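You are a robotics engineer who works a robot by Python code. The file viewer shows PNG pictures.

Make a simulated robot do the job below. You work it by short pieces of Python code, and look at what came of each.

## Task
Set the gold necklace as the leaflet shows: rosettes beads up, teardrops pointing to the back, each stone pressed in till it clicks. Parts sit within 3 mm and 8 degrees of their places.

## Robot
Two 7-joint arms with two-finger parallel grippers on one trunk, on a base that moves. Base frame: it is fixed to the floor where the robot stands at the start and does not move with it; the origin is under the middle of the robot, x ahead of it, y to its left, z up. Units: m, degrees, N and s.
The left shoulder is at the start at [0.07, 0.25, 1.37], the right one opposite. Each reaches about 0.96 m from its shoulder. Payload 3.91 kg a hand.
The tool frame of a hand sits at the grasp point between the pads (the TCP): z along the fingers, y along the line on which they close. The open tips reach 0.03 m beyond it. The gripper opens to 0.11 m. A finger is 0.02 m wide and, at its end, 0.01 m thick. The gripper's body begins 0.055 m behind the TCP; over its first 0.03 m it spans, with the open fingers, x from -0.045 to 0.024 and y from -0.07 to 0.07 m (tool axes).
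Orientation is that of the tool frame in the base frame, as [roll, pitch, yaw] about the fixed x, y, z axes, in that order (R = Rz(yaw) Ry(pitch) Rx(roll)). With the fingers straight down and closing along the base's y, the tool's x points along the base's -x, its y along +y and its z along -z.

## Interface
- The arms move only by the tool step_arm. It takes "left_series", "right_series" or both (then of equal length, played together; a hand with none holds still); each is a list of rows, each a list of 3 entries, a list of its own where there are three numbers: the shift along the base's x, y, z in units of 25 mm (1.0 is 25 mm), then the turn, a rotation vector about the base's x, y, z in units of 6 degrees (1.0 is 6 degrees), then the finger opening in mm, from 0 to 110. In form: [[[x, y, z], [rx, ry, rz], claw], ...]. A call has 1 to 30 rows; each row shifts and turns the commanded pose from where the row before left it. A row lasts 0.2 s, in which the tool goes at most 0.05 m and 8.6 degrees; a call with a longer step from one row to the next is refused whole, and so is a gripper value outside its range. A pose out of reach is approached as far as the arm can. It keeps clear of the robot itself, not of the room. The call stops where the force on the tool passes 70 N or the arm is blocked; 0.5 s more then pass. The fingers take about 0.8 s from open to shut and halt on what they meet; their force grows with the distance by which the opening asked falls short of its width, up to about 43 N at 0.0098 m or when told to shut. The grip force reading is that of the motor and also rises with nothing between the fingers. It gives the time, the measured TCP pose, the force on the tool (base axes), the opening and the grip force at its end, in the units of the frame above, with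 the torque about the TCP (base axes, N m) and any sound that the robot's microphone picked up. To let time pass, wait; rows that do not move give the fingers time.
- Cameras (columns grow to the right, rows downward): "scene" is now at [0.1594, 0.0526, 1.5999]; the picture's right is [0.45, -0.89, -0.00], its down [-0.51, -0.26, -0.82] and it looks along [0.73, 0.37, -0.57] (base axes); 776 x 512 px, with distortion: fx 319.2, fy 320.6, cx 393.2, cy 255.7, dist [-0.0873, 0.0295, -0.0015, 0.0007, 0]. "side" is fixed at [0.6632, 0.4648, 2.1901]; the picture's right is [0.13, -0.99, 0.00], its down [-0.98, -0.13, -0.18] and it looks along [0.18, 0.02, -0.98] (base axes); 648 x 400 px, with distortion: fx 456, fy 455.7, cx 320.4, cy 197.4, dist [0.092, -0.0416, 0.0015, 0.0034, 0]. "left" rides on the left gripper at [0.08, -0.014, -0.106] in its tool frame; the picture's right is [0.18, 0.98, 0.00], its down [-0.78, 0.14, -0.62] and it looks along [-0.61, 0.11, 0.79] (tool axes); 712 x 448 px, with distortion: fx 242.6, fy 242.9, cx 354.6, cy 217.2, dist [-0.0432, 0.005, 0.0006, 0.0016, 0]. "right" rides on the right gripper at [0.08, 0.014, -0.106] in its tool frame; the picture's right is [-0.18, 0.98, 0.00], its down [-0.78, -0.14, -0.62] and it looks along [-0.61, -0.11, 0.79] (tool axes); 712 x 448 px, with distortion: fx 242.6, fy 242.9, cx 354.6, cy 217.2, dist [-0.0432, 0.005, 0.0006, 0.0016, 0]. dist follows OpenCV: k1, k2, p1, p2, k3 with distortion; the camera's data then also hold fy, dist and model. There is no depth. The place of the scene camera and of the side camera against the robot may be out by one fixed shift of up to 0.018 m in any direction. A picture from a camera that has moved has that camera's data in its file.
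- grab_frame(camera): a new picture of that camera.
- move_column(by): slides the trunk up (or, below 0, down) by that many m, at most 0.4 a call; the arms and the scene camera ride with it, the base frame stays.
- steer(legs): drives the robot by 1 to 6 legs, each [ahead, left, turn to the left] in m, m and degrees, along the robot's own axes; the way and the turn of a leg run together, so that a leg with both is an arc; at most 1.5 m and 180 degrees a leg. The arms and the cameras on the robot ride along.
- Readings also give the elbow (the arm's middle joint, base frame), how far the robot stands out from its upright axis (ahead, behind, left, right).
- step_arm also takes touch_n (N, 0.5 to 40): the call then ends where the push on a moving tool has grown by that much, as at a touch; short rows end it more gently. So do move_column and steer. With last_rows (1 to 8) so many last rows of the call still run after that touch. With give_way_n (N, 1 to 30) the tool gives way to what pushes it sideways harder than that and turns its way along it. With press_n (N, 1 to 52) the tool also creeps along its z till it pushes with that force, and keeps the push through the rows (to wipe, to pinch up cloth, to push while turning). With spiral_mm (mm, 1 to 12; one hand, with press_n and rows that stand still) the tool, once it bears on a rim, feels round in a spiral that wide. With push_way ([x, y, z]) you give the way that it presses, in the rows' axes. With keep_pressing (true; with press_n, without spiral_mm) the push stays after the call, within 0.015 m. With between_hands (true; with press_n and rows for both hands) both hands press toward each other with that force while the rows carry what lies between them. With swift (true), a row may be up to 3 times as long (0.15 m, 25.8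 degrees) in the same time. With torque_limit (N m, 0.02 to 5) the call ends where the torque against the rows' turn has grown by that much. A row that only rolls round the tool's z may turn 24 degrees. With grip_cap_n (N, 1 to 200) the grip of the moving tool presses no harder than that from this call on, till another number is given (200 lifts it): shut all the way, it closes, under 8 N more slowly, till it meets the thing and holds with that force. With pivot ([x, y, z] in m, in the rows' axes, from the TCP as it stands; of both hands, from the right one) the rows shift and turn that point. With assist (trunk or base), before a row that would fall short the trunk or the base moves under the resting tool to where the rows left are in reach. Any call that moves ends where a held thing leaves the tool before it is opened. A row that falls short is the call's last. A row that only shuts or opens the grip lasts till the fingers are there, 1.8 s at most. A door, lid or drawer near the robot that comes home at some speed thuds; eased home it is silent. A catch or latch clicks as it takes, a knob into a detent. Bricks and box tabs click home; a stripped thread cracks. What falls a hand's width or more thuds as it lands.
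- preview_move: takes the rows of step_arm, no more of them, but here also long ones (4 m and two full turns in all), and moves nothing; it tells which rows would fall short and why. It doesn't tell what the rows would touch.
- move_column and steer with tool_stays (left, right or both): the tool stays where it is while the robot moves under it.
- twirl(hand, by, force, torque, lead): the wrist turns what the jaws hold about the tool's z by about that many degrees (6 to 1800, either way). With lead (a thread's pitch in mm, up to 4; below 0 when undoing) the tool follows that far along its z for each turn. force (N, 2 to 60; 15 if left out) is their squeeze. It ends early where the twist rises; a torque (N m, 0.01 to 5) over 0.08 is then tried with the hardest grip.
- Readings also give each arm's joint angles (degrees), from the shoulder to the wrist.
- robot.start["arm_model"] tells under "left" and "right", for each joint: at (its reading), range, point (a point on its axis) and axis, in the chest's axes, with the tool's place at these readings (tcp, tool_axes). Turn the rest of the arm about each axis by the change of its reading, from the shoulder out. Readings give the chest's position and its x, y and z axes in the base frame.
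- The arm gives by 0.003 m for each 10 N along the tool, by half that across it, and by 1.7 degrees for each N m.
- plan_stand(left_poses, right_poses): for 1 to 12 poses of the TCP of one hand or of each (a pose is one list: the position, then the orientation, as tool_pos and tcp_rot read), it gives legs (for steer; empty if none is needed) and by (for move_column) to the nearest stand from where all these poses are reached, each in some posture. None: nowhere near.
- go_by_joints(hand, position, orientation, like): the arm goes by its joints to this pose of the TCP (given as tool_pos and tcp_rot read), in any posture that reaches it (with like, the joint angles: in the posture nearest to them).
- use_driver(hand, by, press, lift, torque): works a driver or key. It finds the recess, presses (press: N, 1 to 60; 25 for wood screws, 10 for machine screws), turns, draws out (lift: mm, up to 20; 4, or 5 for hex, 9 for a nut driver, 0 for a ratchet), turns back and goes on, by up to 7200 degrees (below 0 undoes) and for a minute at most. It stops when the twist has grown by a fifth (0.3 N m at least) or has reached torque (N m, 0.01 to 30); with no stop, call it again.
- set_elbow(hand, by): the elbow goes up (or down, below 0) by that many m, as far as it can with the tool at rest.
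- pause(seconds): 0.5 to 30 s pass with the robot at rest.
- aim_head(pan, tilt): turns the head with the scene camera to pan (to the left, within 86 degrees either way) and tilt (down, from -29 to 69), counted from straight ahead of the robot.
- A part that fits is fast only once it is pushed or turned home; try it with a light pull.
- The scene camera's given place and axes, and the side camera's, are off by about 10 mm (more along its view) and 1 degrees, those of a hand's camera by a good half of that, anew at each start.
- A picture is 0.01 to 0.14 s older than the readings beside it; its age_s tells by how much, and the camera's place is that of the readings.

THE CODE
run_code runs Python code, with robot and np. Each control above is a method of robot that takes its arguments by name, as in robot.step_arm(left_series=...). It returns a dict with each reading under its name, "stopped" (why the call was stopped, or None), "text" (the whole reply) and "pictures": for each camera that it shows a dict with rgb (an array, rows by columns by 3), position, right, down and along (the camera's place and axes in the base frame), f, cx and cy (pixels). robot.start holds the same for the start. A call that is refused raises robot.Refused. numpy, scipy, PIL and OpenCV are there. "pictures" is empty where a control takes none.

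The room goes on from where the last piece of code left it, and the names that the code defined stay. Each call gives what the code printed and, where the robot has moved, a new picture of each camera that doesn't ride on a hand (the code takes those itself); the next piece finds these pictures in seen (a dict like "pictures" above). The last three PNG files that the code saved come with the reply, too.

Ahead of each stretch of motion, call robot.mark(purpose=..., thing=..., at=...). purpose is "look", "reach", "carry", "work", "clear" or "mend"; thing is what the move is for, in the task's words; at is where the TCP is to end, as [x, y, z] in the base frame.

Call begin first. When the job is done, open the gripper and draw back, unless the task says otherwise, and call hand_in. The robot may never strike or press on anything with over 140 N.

Request:
begin()

```text
The code runs in /workdir/runs/start0.
time_s: 0.0
left_tool_pos: [0.5545, 0.2149, 1.1272]
left_tcp_rot: [-180.0, -0.1, 180.0]
left_force: [0.7, -0.4, -0.2]
left_torque: [-0.02, -0.01, 0.01]
left_finger_gap: 0.11
left_finger_force: 0.0
left_joint angles: [57.1, 40.8, -54.7, 108.4, 69.6, -108.3, 56.5]
left_elbow: [0.3374, 0.4982, 1.2083]
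right_tool_pos: [0.5474, -0.1631, 1.0511]
right_tcp_rot: [180.0, -0.1, -179.9]
right_force: [0.5, 0.2, 0.0]
right_torque: [-0.04, -0.03, -0.01]
right_finger_gap: 0.1102
right_finger_force: 0.1
right_joint angles: [39.2, 26.1, -41.2, 105.7, 48.0, -115.4, 49.7]
right_elbow: [0.3119, -0.4134, 1.0976]
trunk travel left (down, up): [-0.805, 0.135]
robot x, y, heading: [-0.0016, 0.0002, -0.1]
stands out: [0.609, 0.29, 0.584, 0.496]
chest position: [0.0049, 0.002, 1.369]
chest axes: [[1.0, 0.0, -0.0038], [0.0, 1.0, -0.0003], [0.0038, 0.0003, 1.0]]
head pan, tilt: [26.7, 34.5]
at 0 s; pictures: scene, side
```

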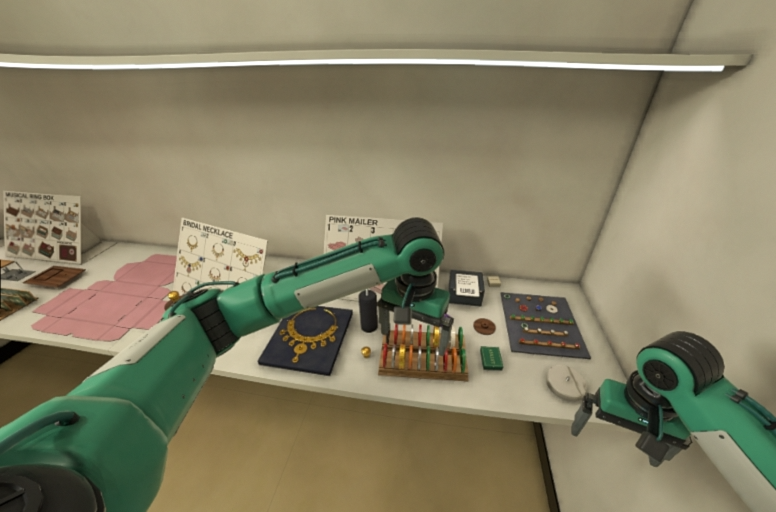

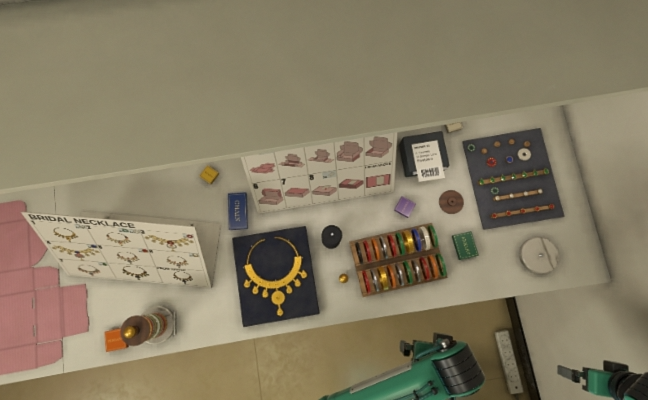

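```python
from PIL import Image
import cv2, os
print(robot.start.keys())
P=robot.start['pictures']
for k,v in P.items():
    print(k,{a:(b if a!='rgb' else b.shape) for a,b in v.items()})
def crop(img,box,s,name):
    im=Image.fromarray(img).crop(box); im=im.resize((im.width*s,im.height*s),Image.LANCZOS); im.save(name)
crop(P['side']['rgb'],(0,150,330,370),4,'a.png')
crop(P['side']['rgb'],(310,100,640,320),4,'b.png')
crop(P['scene']['rgb'],(150,200,400,390),5,'c.png')
print(robot.start['arm_model'])
```

```text
dict_keys(['stopped', 'text', 'time_s', 'left_tool_pos', 'left_tcp_rot', 'left_force', 'left_torque', 'left_finger_gap', 'left_finger_force', 'left_joint angles', 'left_elbow', 'right_tool_pos', 'right_tcp_rot', 'right_force', 'right_torque', 'right_finger_gap', 'right_finger_force', 'right_joint angles', 'right_elbow', 'trunk travel left (down, up)', 'robot x, y, heading', 'stands out', 'chest position', 'chest axes', 'head pan, tilt', 'pictures', 'arm_model'])
scene {'position': array([0.1594, 0.0526, 1.5999]), 'right': array([ 0.4497, -0.8932, -0.0014]), 'down': array([-0.5094, -0.2552, -0.8218]), 'along': array([ 0.7336,  0.3703, -0.5697]), 'f': 319.2, 'cx': 393.2, 'cy': 255.7, 'fy': 320.6, 'dist': array([-0.0873,  0.0295, -0.0015,  0.0007,  0.    ]), 'model': 'radial', 'age_s': 0.088, 'rgb': (512, 776, 3)}
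right {'position': array([ 0.4678, -0.1492,  1.1576]), 'right': array([0.1795, 0.9838, 0.0018]), 'down': array([ 0.7761, -0.1427,  0.6142]), 'along': array([ 0.6045, -0.1089, -0.7892]), 'f': 242.6, 'cx': 354.6, 'cy': 217.2, 'fy': 242.9, 'dist': array([-0.0432,  0.005 ,  0.0006,  0.0016,  0.    ]), 'model': 'radial', 'age_s': 0.088, 'rgb': (448, 712, 3)}
left {'position': array([0.4749, 0.1991, 1.2336]), 'right': array([-1.786e-01,  9.839e-01,  5.000e-04]), 'down': array([0.7759, 0.1405, 0.615 ]), 'along': array([ 0.605 ,  0.1102, -0.7885]), 'f': 242.6, 'cx': 354.6, 'cy': 217.2, 'fy': 242.9, 'dist': array([-0.0432,  0.005 ,  0.0006,  0.0016,  0.    ]), 'model': 'radial', 'age_s': 0.095, 'rgb': (448, 712, 3)}
side {'position': array([0.6632, 0.4648, 2.1901]), 'right': array([ 0.1346, -0.9909,  0.    ]), 'down': array([-0.9753, -0.1325, -0.1767]), 'along': array([ 0.1751,  0.0238, -0.9843]), 'f': 456.0, 'cx': 320.4, 'cy': 197.4, 'fy': 455.7, 'dist': array([ 0.092 , -0.0416,  0.0015,  0.0034,  0.    ]), 'model': 'radial', 'age_s': 0.083, 'rgb': (400, 648, 3)}
{'left': {'at': [57.08, 40.85, -54.66, 108.39, 69.61, -108.29, 56.52], 'range': [[-66.0, 170.0], [-23.0, 147.0], [-147.0, 147.0], [2.0, 144.0], [-164.0, 164.0], [-115.0, 115.0], [-172.0, 172.0]], 'point': [[0.0647, 0.1739, 0.0006], [0.0647, 0.2495, 0.0007], [0.1411, 0.328, -0.0484], [0.3346, 0.4989, -0.1588], [0.4132, 0.4136, -0.1277], [0.5445, 0.2143, -0.048], [0.5449, 0.2144, -0.103]], 'axis': [[0.0, -1.0, -0.0003], [0.5403, -0.0003, 0.8415], [-0.6365, -0.6542, 0.4085], [-0.1224, -0.4372, -0.891], [-0.5217, 0.792, -0.317], [-0.834, -0.5517, -0.0058], [-0.0067, -0.0003, 1.0]], 'slides': [False, False, False, False, False, False, False], 'tcp': [0.5458, 0.2144, -0.238], 'tool_axes': [[-1.0, -0.0001, -0.0067], [-0.0001,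 1.0, 0.0003], [0.0067, 0.0003, -1.0]]}, 'right': {'at': [39.16, 26.06, -41.2, 105.74, 48.0, -115.39, 49.67], 'range': [[-66.0, 170.0], [-23.0, 147.0], [-147.0, 147.0], [2.0, 144.0], [-164.0, 164.0], [-115.0, 115.0], [-172.0, 172.0]], 'point': [[0.0647, -0.1749, 0.0005], [0.0647, -0.2505, 0.0005], [0.1331, -0.3031, -0.0828], [0.308, -0.4142, -0.2722], [0.392, -0.338, -0.233], [0.5384, -0.1647, -0.1241], [0.5388, -0.1647, -0.1791]], 'axis': [[0.0, -1.0, -0.0003], [-0.773, 0.0002, -0.6344], [0.5699, -0.439, -0.6946], [0.2995, -0.6761, 0.6732], [0.5818, 0.6886, 0.4328], [0.7623, -0.6472, 0.0048], [0.0065, 0.0003, -1.0]], 'slides': [False, False, False, False, False, False, False], 'tcp': [0.5397, -0.1646, -0.3141], 'tool_axes': [[-1.0, 0.0, -0.0065], [0.0, 1.0, 0.0003], [0.0065, 0.0003, -1.0]]}}
at 0 s; pictures: a.png, b.png, c.png
```

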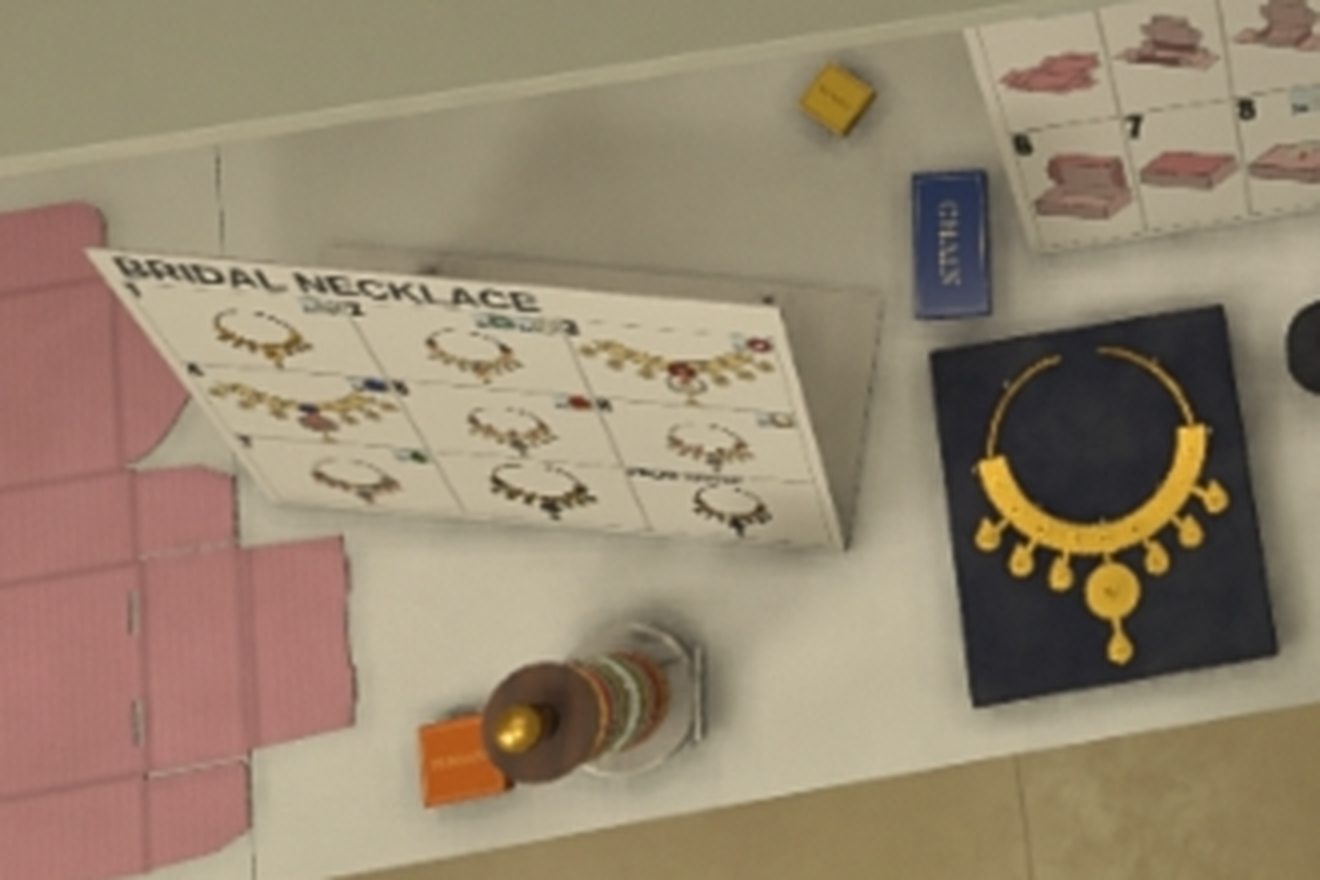

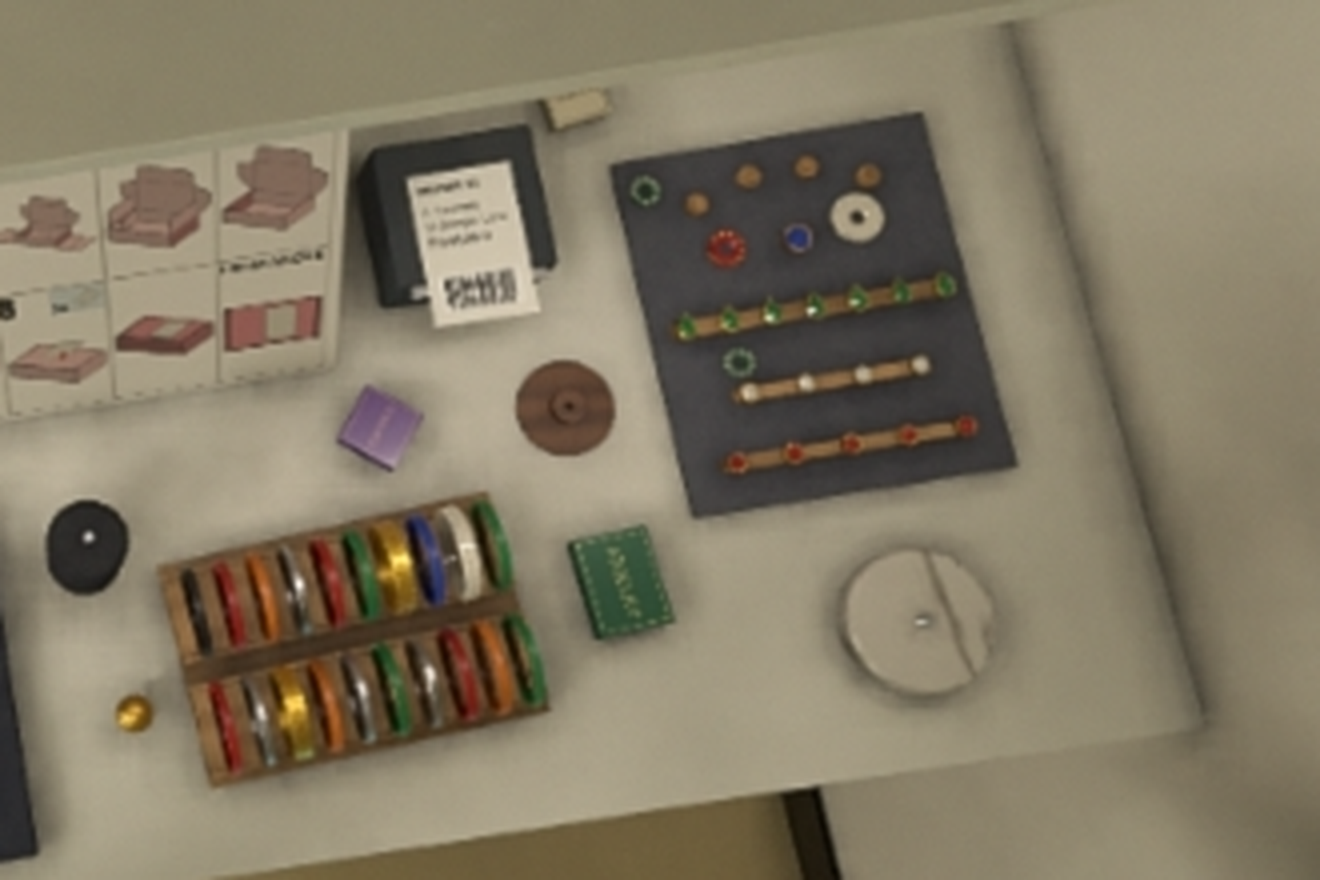

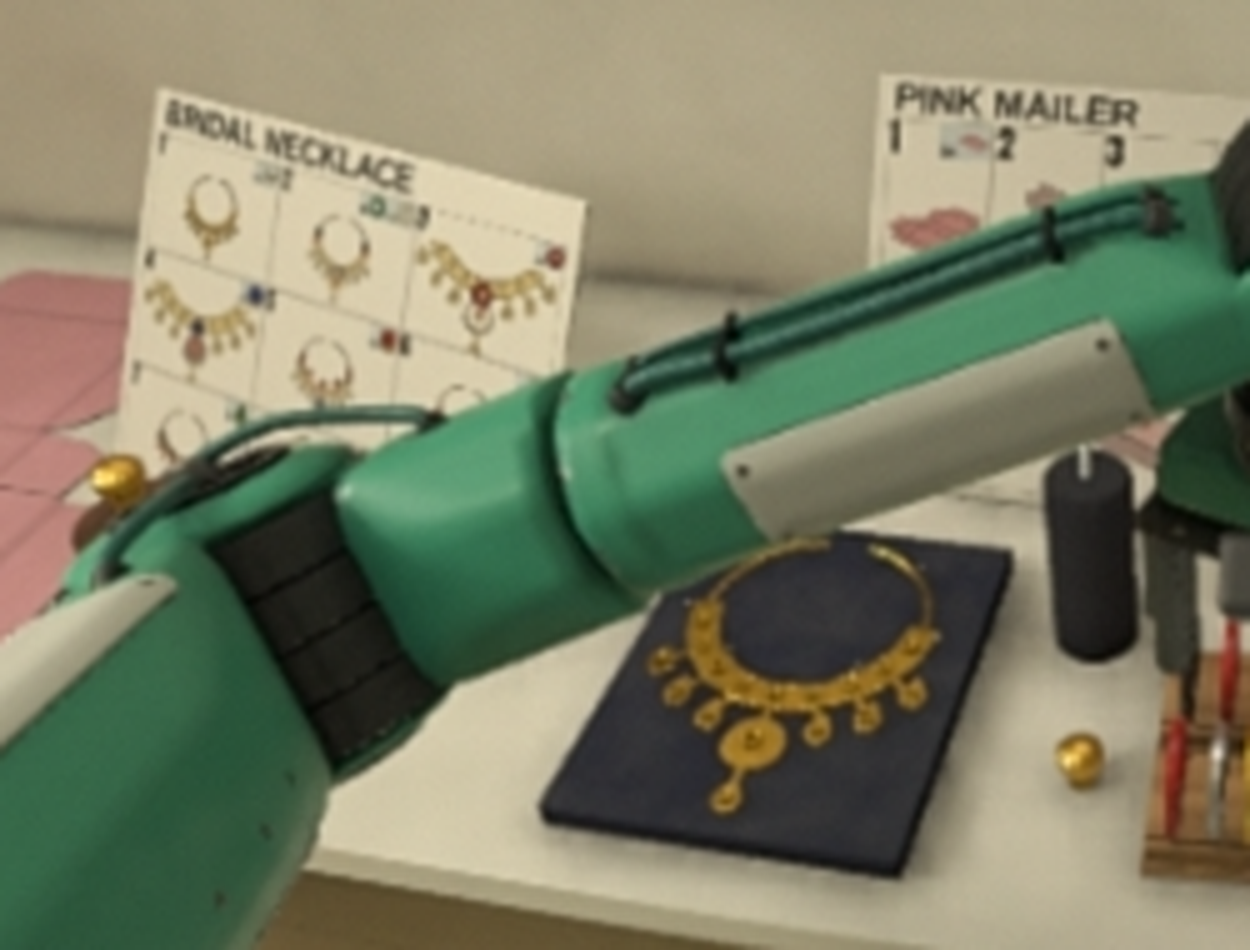

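```python
from scipy.spatial.transform import Rotation as Rot
from scipy.optimize import least_squares
np.set_printoptions(precision=4,suppress=True,linewidth=160)
def KK(c): return np.array([[c['f'],0,c['cx']],[0,c['fy'],c['cy']],[0,0,1.]])
def RR(c):
    M=np.array([c['right'],c['down'],c['along']],float); u,s,vt=np.linalg.svd(M); return u@vt
def ray(c,uv):
    uv=np.array(uv,float).reshape(-1,1,2)
    n=cv2.undistortPointsIter(uv,KK(c),np.array(c['dist'],float),None,None,(3,50,1e-9)).reshape(-1,2)
    d=np.c_[n,np.ones(len(n))]@RR(c); d/=np.linalg.norm(d,axis=1)[:,None]
    return d
def proj(c,X):
    X=np.array(X,float).reshape(-1,3); Y=(X-c['position'])@RR(c).T
    x=Y[:,0]/Y[:,2]; y=Y[:,1]/Y[:,2]; k1,k2,p1,p2,k3=c['dist']; r2=x*x+y*y
    g=1+k1*r2+k2*r2**2+k3*r2**3
    xd=x*g+2*p1*x*y+p2*(r2+2*x*x); yd=y*g+p1*(r2+2*y*y)+2*p2*x*y
    return np.c_[xd*c['f']+c['cx'],yd*c['fy']+c['cy']]
def onz(c,uv,z):
    d=ray(c,uv); t=(z-c['position'][2])/d[:,2]; return c['position']+d*t[:,None]
def tri(obs):
    A=np.zeros((3,3));b=np.zeros(3)
    for c,uv in obs:
        d=ray(c,uv)[0]; M=np.eye(3)-np.outer(d,d); A+=M; b+=M@c['position']
    X=np.linalg.solve(A,b)
    return X,[np.round(proj(c,X)[0]-uv,1) for c,uv in obs]
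sc,sd=P['scene'],P['side']
def A_(x,y): return (x/4-.5,150+y/4-.5)
def B_(x,y): return (310+x/4-.5,100+y/4-.5)
def C_(x,y): return (150+x/5-.5,200+y/5-.5)
pairs={'padFL':(A_(974,706),C_(543,810)),'padFR':(A_(1277,653),C_(900,862)),'padBR':(A_(1222,305),C_(1012,550)),'disc':(A_(1113,592),C_(753,743)),
'ball':(B_(134,713),C_(1080,760)),'leafTL':(A_(86,248),C_(160,88)),'leafTR':(A_(778,308),C_(587,202)),'candle':(B_(88,537),C_(1084,452)),'standtop':(A_(520,728),C_(118,480)),
'matFL':(B_(695,518),(511,351)),'matFR':(B_(1016,465),(591,358)),'matBR':(B_(922,113),(565,297)),'matBL':(B_(611,165),(501,292))}
for k,(a,b) in pairs.items(): print(k,*tri([(sd,a),(sc,b)]))
Image.fromarray(P['left']['rgb']).resize((1424,896),Image.LANCZOS).save('a.png')
Image.fromarray(P['right']['rgb']).resize((1424,896),Image.LANCZOS).save('b.png')
crop(sc['rgb'],(430,250,630,420),6,'c.png')
```

```text
padFL [0.5004 0.6719 0.8148] [array([-1. ,  0.9]), array([ 1.3, -0.2])]
padFR [0.5673 0.4592 0.8206] [array([-0.8,  0.6]), array([ 1. , -0.2])]
padBR [0.8111 0.5364 0.8208] [array([-1.5,  0.9]), array([ 1.5, -0.3])]
disc [0.5928 0.5842 0.8265] [array([-1.2,  0.9]), array([ 1.4, -0.2])]
ball [0.6751 0.4027 0.8234] [array([-1.1,  0.6]), array([ 1.2, -0.2])]
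leafTL [0.7257 1.2176 1.0611] [array([-2.9,  2.1]), array([2.3, 0.1])]
leafTR [0.745  0.7943 1.068 ] [array([-1.9,  1.4]), array([ 1.8, -0.1])]
candle [0.7843 0.4551 0.9622] [array([-1.5,  0.8]), array([ 1.5, -0.2])]
standtop [0.4714 0.9229 0.9952] [array([-1.9,  1.9]), array([ 2.3, -0.2])]
matFL [0.8767 0.0082 0.8167] [array([-1.3,  0.3]), array([ 1.2, -0.2])]
matFR [ 0.9484 -0.2168  0.8216] [array([-1. ,  0.1]), array([ 0.9, -0.1])]
matBR [ 1.21   -0.1318  0.8226] [array([-2.2,  0.4]), array([ 1.7, -0.3])]
matBL [1.142  0.0915 0.8149] [array([-1.5,  0.4]), array([ 1.2, -0.2])]
at 0 s; pictures: a.png, b.png, c.png
```

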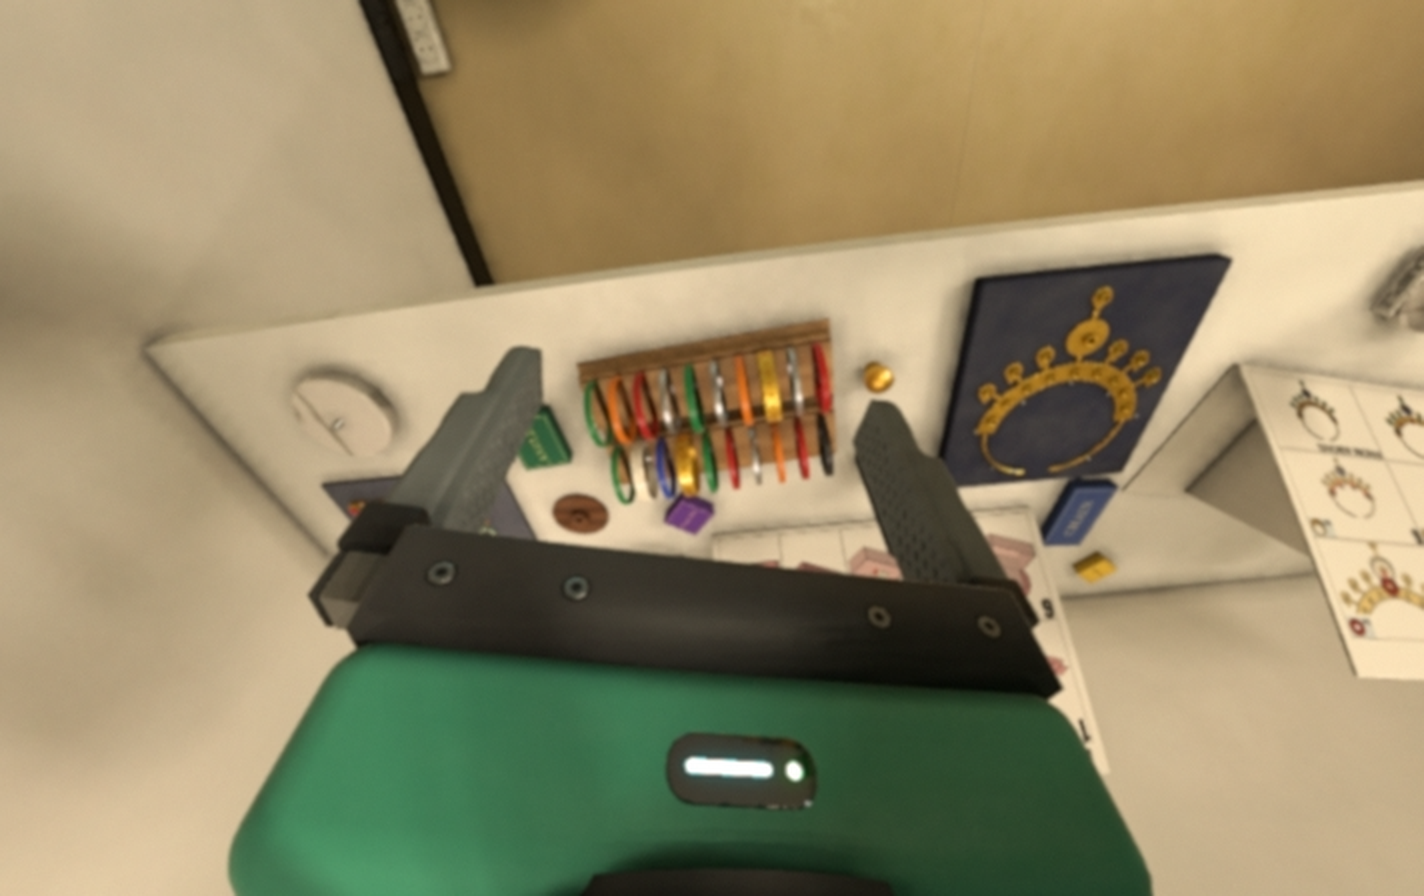

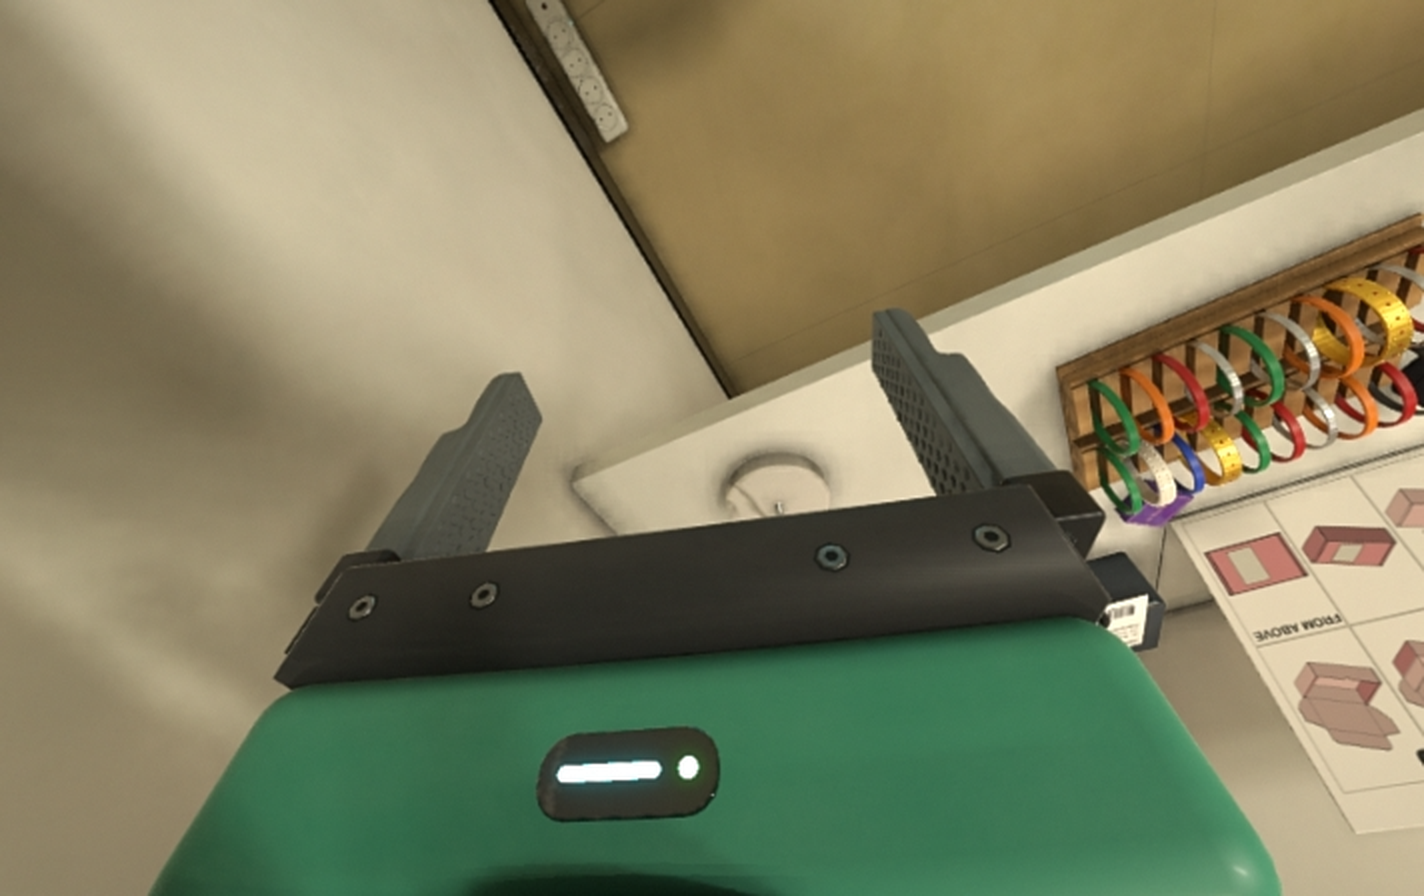

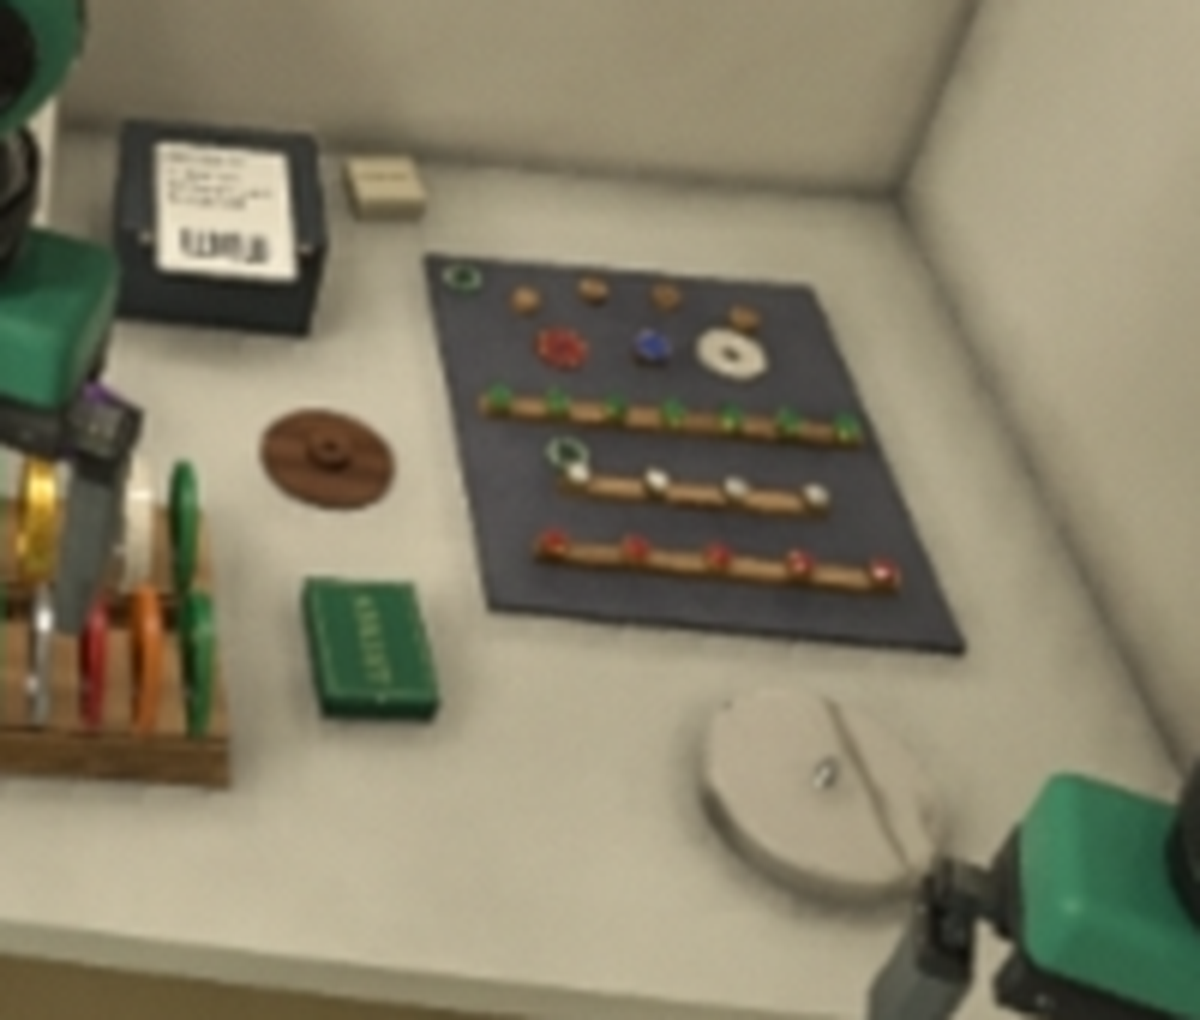

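```python
zt=0.812
e=onz(sd,[B_(1205,728),B_(216,878),A_(1320,702),A_(330,877)],zt); print(e)
d=e[3]-e[0]; th=np.arctan2(-d[0],d[1]); print(np.degrees(th))
U=np.array([np.cos(th),np.sin(th),0]);V=np.array([-np.sin(th),np.cos(th),0]);Z=np.array([0,0,1.])
TM=np.array([U,V,Z])
def T(X): return np.array(X)@TM.T
def Bs(x): return np.array(x)@TM
print(T(e))
for k,(a,b) in pairs.items(): print(k,T(tri([(sd,a),(sc,b)])[0]))
pts={'gr1':B_(646,190),'gr2':B_(739,362),'white':B_(857,217),'red':B_(726,247),'blue':B_(798,238),'t1':B_(686,326),'t7':B_(945,285),'p1':B_(750,392),'p4':B_(920,365),'r1':B_(737,463),'r5':B_(966,426),'wall':B_(1010,22),'rack':B_(160,568),'rack2':B_(550,710),'endL':A_(992,470),'endR':A_(1192,437),'tdL':A_(987,537),'tdR':A_(1215,498),'tdB':A_(1120,652),'leafBL':A_(275,500),'leafBR':A_(845,548),'stand':A_(637,698)}
for k,v in pts.items(): print(k,T(onz(sd,v,0.825)[0]),onz(sd,v,0.825)[0])
# shelf / lamp
print(onz(sc,[(540,424),(553,500)],0.02)@TM.T, onz(sd,[(510,297),(545,398)],0.02)@TM.T)
for u in [(0,188),(300,142),(648,86)]:
    print([T(onz(sd,u,z)[0]) for z in (1.3,1.4,1.5)])
for u in [(100,58),(400,50),(740,55)]:
    print([T(onz(sc,u,z)[0]) for z in (1.3,1.4,1.5)])
```

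```text
[[ 0.7777 -0.3599  0.812 ]
 [ 0.5692  0.326   0.812 ]
 [ 0.539   0.4216  0.812 ]
 [ 0.3348  1.0967  0.812 ]]
16.915888612465267
[[ 0.6394 -0.5707  0.812 ]
 [ 0.6395  0.1462  0.812 ]
 [ 0.6384  0.2466  0.812 ]
 [ 0.6394  0.9518  0.812 ]]
padFL [0.6742 0.4972 0.8148]
padFR [0.6764 0.2742 0.8206]
padBR [0.9321 0.2771 0.8208]
disc [0.7371 0.3864 0.8265]
ball [0.763  0.1889 0.8234]
leafTL [1.0486 0.9538 1.0611]
leafTR [0.9439 0.5432 1.068 ]
candle [0.8828 0.2072 0.9622]
standtop [0.7196 0.7457 0.9952]
matFL [ 0.8412 -0.2473  0.8167]
matFR [ 0.8443 -0.4834  0.8216]
matBR [ 1.1193 -0.4781  0.8226]
matBL [ 1.1192 -0.2447  0.8149]
gr1 [ 1.0934 -0.2676  0.825 ] [1.124  0.0621 0.825 ]
gr2 [ 0.951  -0.3063  0.825 ] [ 0.999  -0.0164  0.825 ]
white [ 1.0467 -0.4173  0.825 ] [ 1.1229 -0.0946  0.825 ]
red [ 1.0397 -0.3167  0.825 ] [ 1.0868 -0.0005  0.825 ]
blue [ 1.0378 -0.3707  0.825 ] [ 1.1008 -0.0527  0.825 ]
t1 [ 0.9843 -0.274   0.825 ] [1.0215 0.0242 0.825 ]
t7 [ 0.9847 -0.468   0.825 ] [ 1.0782 -0.1612  0.825 ]
p1 [ 0.9274 -0.3091  0.825 ] [ 0.9772 -0.0259  0.825 ]
p4 [ 0.9279 -0.4354  0.825 ] [ 1.0144 -0.1466  0.825 ]
r1 [ 0.8764 -0.2875  0.825 ] [ 0.9222 -0.0201  0.825 ]
r5 [ 0.8778 -0.4566  0.825 ] [ 0.9727 -0.1814  0.825 ]
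wall [ 1.179  -0.5644  0.825 ] [ 1.2922 -0.1969  0.825 ]
rack [0.8658 0.1483 0.825 ] [0.7852 0.3938 0.825 ]
rack2 [ 0.7201 -0.1138  0.825 ] [0.722  0.1007 0.825 ]
endL [0.8401 0.4584 0.825 ] [0.6704 0.683  0.825 ]
endR [0.8401 0.3092 0.825 ] [0.7137 0.5403 0.825 ]
tdL [0.7928 0.4682 0.825 ] [0.6223 0.6786 0.825 ]
tdR [0.7935 0.2992 0.825 ] [0.6721 0.5171 0.825 ]
tdB [0.6967 0.3837 0.825 ] [0.5549 0.5698 0.825 ]
leafBL [0.9052 0.9695 0.825 ] [0.5839 1.1909 0.825 ]
leafBR [0.8021 0.571  0.825 ] [0.6012 0.7797 0.825 ]
stand [0.7229 0.7279 0.825 ] [0.4799 0.9068 0.825 ]
[[ 1.0723 -0.589   0.02  ]
 [ 0.7366 -0.5835  0.02  ]] [[ 0.5614 -0.589   0.02  ]
 [ 0.1266 -0.6291  0.02  ]]
[array([1.0454, 0.8363, 1.3   ]), array([1.0145, 0.7706, 1.4   ]), array([0.9835, 0.7049, 1.5   ])]
[array([1.0468, 0.2489, 1.3   ]), array([1.0156, 0.2492, 1.4   ]), array([0.9845, 0.2495, 1.5   ])]
[array([ 1.0469, -0.4515,  1.3   ]), array([ 1.0158, -0.3725,  1.4   ]), array([ 0.9846, -0.2935,  1.5   ])]
[array([10.6593, 12.162 ,  1.3   ]), array([7.161, 8.108, 1.4  ]), array([3.6626, 4.0539, 1.5   ])]
[array([13.6042,  2.0783,  1.3   ]), array([9.1239, 1.3866, 1.4   ]), array([4.6436, 0.6949, 1.5   ])]
[array([ 15.3471, -10.2579,   1.3   ]), array([10.2857, -6.8362,  1.4   ]), array([ 5.2242, -3.4144,  1.5   ])]
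at 0 s; pictures: none, as the robot has not moved
```

```python
thd=np.degrees(th)
def Rdown(psi):  # psi: yaw relative to bench
    return Rot.from_euler('xyz',[180,0,180+thd+psi],degrees=True)
def pose(u,v,z,psi=0): return list(Bs([u,v,z]))+list(Rdown(psi).as_euler('xyz',degrees=True))
tg=[(1.093,-.268,.85,0),(1.047,-.417,.85,0),(.985,-.468,.85,0),(.877,-.457,.85,0),(.697,.384,.86,0),(.84,.458,.86,-70),(.84,.309,.86,70),(.793,.468,.86,0),(.85,.1,1.05,0),(1.047,-.417,.95,0)]
r=robot.plan_stand(right_poses=[pose(*t) for t in tg]); print(r['text'])
AM=robot.start['arm_model']
def fk(hand,q):
    m=AM[hand]; R=np.eye(3); t=np.zeros(3); pts=[]
    for i in range(7):
        p=np.array(m['point'][i]); a=np.array(m['axis'][i]); a=a/np.linalg.norm(a)
        pts.append(R@p+t)
        Ri=Rot.from_rotvec(a*np.radians(q[i]-m['at'][i])).as_matrix()
        t=t+R@(p-Ri@p); R=R@Ri
    return R@np.array(m['tcp'])+t, R@np.array(m['tool_axes']).T, np.array(pts)
def ik(hand,p,Rm,q0):
    rg=np.array(AM[hand]['range'])
    def f(q):
        a,b,_=fk(hand,q)
        return np.r_[(a-p)*1000,Rot.from_matrix(b@Rm.T).as_rotvec()*300,0.02*(q-q0)]
    s=least_squares(f,np.clip(q0,rg[:,0]+1,rg[:,1]-1),bounds=(rg[:,0],rg[:,1]))
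    return s.x,np.linalg.norm(s.fun[:6])
for (cu,cv,hd,cz) in [(0.35,0.15,0,1.27),(0.33,0.12,20,1.30),(0.33,0.10,30,1.369),(0.33,0.10,30,1.30)]:
    Rc=Rot.from_euler('z',thd+hd,degrees=True).as_matrix(); c=Bs([cu,cv,cz]); print(cu,cv,hd,cz)
    for t in tg:
        q,e_=ik('right',Rc.T@(Bs(t[:3])-c),Rc.T@Rdown(t[3]).as_matrix(),np.array(AM['right']['at']))
        print('  ',t,q.round(0),round(e_,1),T(Rc@fk('right',q)[2][3]+c).round(2))
```

```text
legs: [[0.375, 0.3, 0.0], [0.0, 0.0, 30.0]]
by: -0.1
0.35 0.15 0 1.27
   (1.093, -0.268, 0.85, 0) [ 56.  27. -41.  41.  47. -86.   2.] 0.0 [ 0.72 -0.27  1.08]
   (1.047, -0.417, 0.85, 0) [ 54.  37. -37.  37.  51. -84. -11.] 0.0 [ 0.69 -0.33  1.09]
   (0.985, -0.468, 0.85, 0) [ 45.  46. -33.  49.  55. -85. -11.] 0.0 [ 0.63 -0.38  1.08]
   (0.877, -0.457, 0.85, 0) [ 21.  59. -23.  77.  62. -85.   0.] 0.0 [ 0.51 -0.44  1.08]
   (0.697, 0.384, 0.86, 0) [  30.  -17.  -70.   83.   24. -108.   77.] 0.0 [0.61 0.04 0.95]
   (0.84, 0.458, 0.86, -70) [ 62. -23. -90.  53.  63. -81. 147.] 26.4 [0.73 0.07 1.1 ]
   (0.84, 0.309, 0.86, 70) [ 47.  -7. -71.  76.  43. -99.   2.] 0.0 [ 0.71 -0.04  1.01]
   (0.793, 0.468, 0.86, 0) [ 59. -23. -90.  59.  60. -83.  83.] 26.0 [0.73 0.07 1.09]
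   (0.85, 0.1, 1.05, 0) [  60.   20.  -60.  109.   68. -115.   76.] 0.0 [ 0.75 -0.22  1.09]
   (1.047, -0.417, 0.95, 0) [ 57.  42. -36.  48.  52. -95.  -7.] 0.0 [ 0.68 -0.36  1.12]
0.33 0.12 20 1.3
   (1.093, -0.268, 0.85, 0) [ 33.  50. -27.  58.  56. -84.  11.] 0.0 [ 0.73 -0.32  1.09]
   (1.047, -0.417, 0.85, 0) [ 23.  60. -19.  53.  63. -79.  -3.] 0.0 [ 0.69 -0.38  1.12]
   (0.985, -0.468, 0.85, 0) [  3.  63.  -1.  61.  65. -79.  -5.] 0.0 [ 0.63 -0.42  1.12]
   (0.877, -0.457, 0.85, 0) [-20.  47.  33.  84.  49. -91.  -7.] 0.0 [ 0.51 -0.4   1.04]
   (0.697, 0.384, 0.86, 0) [  29.   -5.  -59.   88.   23. -107.   84.] 0.0 [0.65 0.03 0.96]
   (0.84, 0.458, 0.86, -70) [ 42. -18. -43.  53.  17. -96. 135.] 0.0 [0.68 0.13 1.03]
   (0.84, 0.309, 0.86, 70) [ 43.  11. -63.  84.  43. -97.   9.] 0.0 [ 0.76 -0.05  1.02]
   (0.793, 0.468, 0.86, 0) [ 43. -15. -56.  59.  28. -96.  75.] 0.0 [0.69 0.11 1.03]
   (0.85, 0.1, 1.05, 0) [  47.   39.  -47.  119.   66. -115.   83.] 0.0 [ 0.79 -0.23  1.09]
   (1.047, -0.417, 0.95, 0) [ 22.  66. -13.  64.  65. -89.   1.] 0.0 [ 0.68 -0.41  1.15]
0.33 0.1 30 1.369
   (1.093, -0.268, 0.85, 0) [ 15.  55. -18.  58.  61. -74.  12.] 0.0 [ 0.74 -0.33  1.15]
   (1.047, -0.417, 0.85, 0) [  0.  60.  -2.  51.  67. -71.  -4.] 0.0 [ 0.7  -0.37  1.17]
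   (0.985, -0.468, 0.85, 0) [-16.  55.  22.  58.  60. -75.  -9.] 0.0 [ 0.64 -0.39  1.15]
   (0.877, -0.457, 0.85, 0) [-32.  40.  42.  80.  50. -82.  -9.] 0.0 [ 0.52 -0.39  1.11]
   (0.697, 0.384, 0.86, 0) [ 25.   1. -55.  85.  21. -99.  86.] 0.0 [0.66 0.02 1.01]
   (0.84, 0.458, 0.86, -70) [ 39. -11. -39.  52.  17. -89. 137.] 0.0 [0.69 0.12 1.08]
   (0.84, 0.309, 0.86, 70) [ 37.  18. -60.  83.  40. -90.  12.] 0.0 [ 0.77 -0.05  1.07]
   (0.793, 0.468, 0.86, 0) [ 40.  -8. -53.  56.  27. -89.  77.] 0.0 [0.7  0.11 1.08]
   (0.85, 0.1, 1.05, 0) [  25.   41.  -30.  122.   53. -115.   78.] 0.0 [ 0.76 -0.23  1.09]
   (1.047, -0.417, 0.95, 0) [ -7.  58.  22.  65.  56. -88.  -3.] 0.0 [ 0.68 -0.38  1.16]
0.33 0.1 30 1.3
   (1.093, -0.268, 0.85, 0) [ 12.  60. -12.  67.  62. -81.  16.] 0.0 [ 0.74 -0.35  1.11]
   (1.047, -0.417, 0.85, 0) [ -6.  59.  16.  62.  59. -83.  -2.] 0.0 [ 0.68 -0.38  1.1 ]
   (0.985, -0.468, 0.85, 0) [-18.  52.  36.  67.  52. -87. -10.] 0.0 [ 0.62 -0.39  1.07]
   (0.877, -0.457, 0.85, 0) [-31.  38.  51.  88.  47. -94. -10.] 0.0 [ 0.51 -0.38  1.03]
   (0.697, 0.384, 0.86, 0) [  28.    0.  -54.   92.   24. -108.   88.] 0.0 [0.68 0.03 0.95]
   (0.84, 0.458, 0.86, -70) [ 39. -10. -37.  62.  16. -99. 138.] 0.0 [0.7  0.12 1.01]
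   (0.84, 0.309, 0.86, 70) [ 40.  19. -58.  91.  43. -98.  14.] 0.0 [ 0.79 -0.06  1.01]
   (0.793, 0.468, 0.86, 0) [ 42.  -7. -51.  66.  28. -98.  80.] 0.0 [0.72 0.11 1.02]
   (0.85, 0.1, 1.05, 0) [  38.   47.  -38.  125.   67. -115.   87.] 0.0 [ 0.82 -0.24  1.09]
   (1.047, -0.417, 0.95, 0) [ -5.  57.  31.  71.  50. -99.  -3.] 0.0 [ 0.68 -0.38  1.09]
at 0 s; pictures: scene, side
```

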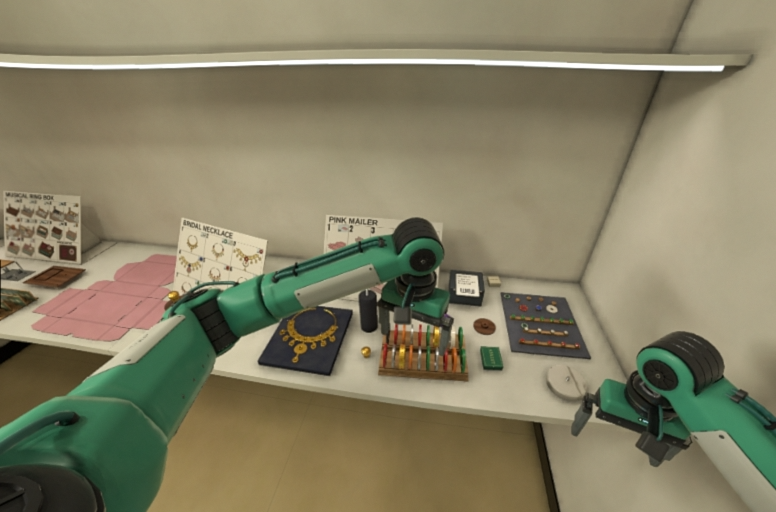

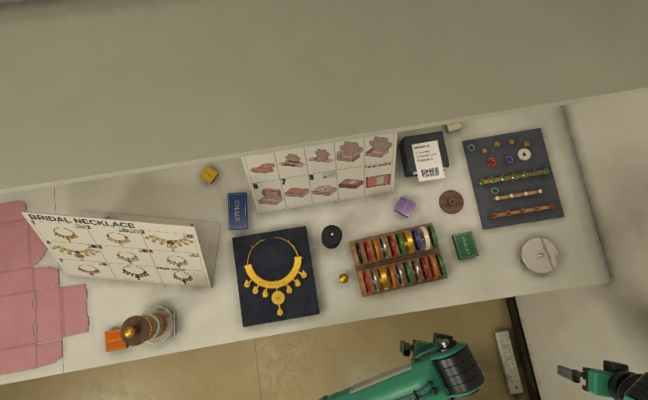

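```python
tgt=Bs([0.36,0.11,0])[:2]; a=np.radians(thd+30)
Vm=np.array([[np.sin(a)/a,-(1-np.cos(a))/a],[(1-np.cos(a))/a,np.sin(a)/a]])
leg=np.linalg.solve(Vm,tgt); print(tgt,leg)
robot.mark(purpose="reach",thing="necklace, its parts and the leaflet",at=list(Bs([0.916,0.24,1.051])))
S=robot.steer(legs=[[float(leg[0]),float(leg[1]),float(np.degrees(a))]]); print(S['text'])
```

```text
[0.3124 0.21  ] [0.3807 0.0702]
time_s: 3.4
left_tool_pos: [0.527, 0.764, 1.1268]
left_tcp_rot: [180.0, -0.1, -132.5]
left_force: [0.2, 0.1, -0.3]
left_torque: [0.02, 0.03, 0.0]
left_finger_gap: 0.11
left_finger_force: 0.1
left_joint angles: [57.1, 40.8, -54.7, 108.3, 69.7, -108.3, 56.5]
left_elbow: [0.1724, 0.799, 1.2084]
right_tool_pos: [0.8017, 0.5046, 1.0509]
right_tcp_rot: [-180.0, 0.0, -132.6]
right_force: [-0.2, 0.5, 0.4]
right_torque: [0.01, -0.04, 0.03]
right_finger_gap: 0.1102
right_finger_force: 0.1
right_joint angles: [39.2, 26.0, -41.2, 105.7, 48.0, -115.5, 49.7]
right_elbow: [0.8294, 0.1621, 1.0981]
trunk travel left (down, up): [-0.805, 0.135]
robot x, y, heading: [0.3123, 0.2104, 47.7]
stands out: [0.609, 0.29, 0.584, 0.496]
chest position: [0.3144, 0.2145, 1.3687]
chest axes: [[0.6754, 0.7374, -0.0038], [-0.7374, 0.6754, -0.0003], [0.0024, 0.003, 1.0]]
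head pan, tilt: [26.7, 34.5]
at 3 s; pictures: scene, side
```

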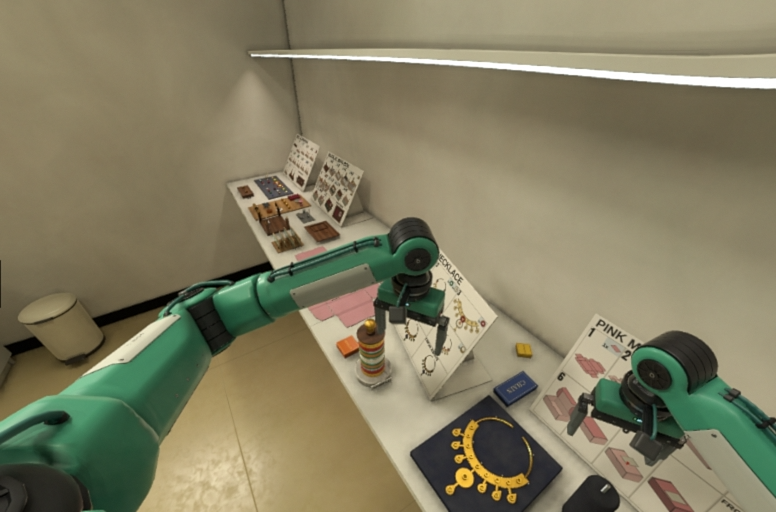

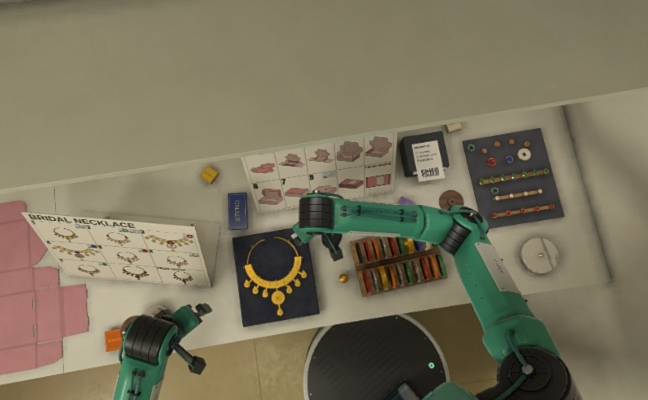

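```python
LOG=[]
def grab(cam,tag=None):
    r=robot.grab_frame(camera=cam); c=r['pictures'][cam]
    c=dict(c); c['cam']=cam; c['tag']=tag
    for h in ('left','right'):
        if h+'_tool_pos' in r:
            c[h+'_p']=np.array(r[h+'_tool_pos']); c[h+'_r']=np.array(r[h+'_tcp_rot']); c[h+'_gap']=r[h+'_finger_gap']
    LOG.append(c); return c
def show(c,name,box=None,s=2,rot=False):
    im=Image.fromarray(c['rgb'])
    if box: im=im.crop(box)
    im=im.resize((int(im.width*s),int(im.height*s)),Image.BICUBIC)
    if rot: im=im.rotate(180)
    im.save(name)
L0=grab('left'); R0=grab('right'); SC1=grab('scene')
print(R0.keys())
show(L0,'a.png',rot=True); show(R0,'b.png',rot=True); show(SC1,'c.png',(400,370,640,512),6)
```

```text
dict_keys(['position', 'right', 'down', 'along', 'f', 'cx', 'cy', 'fy', 'dist', 'model', 'age_s', 'rgb', 'cam', 'tag'])
at 3 s; pictures: a.png, b.png, c.png
```

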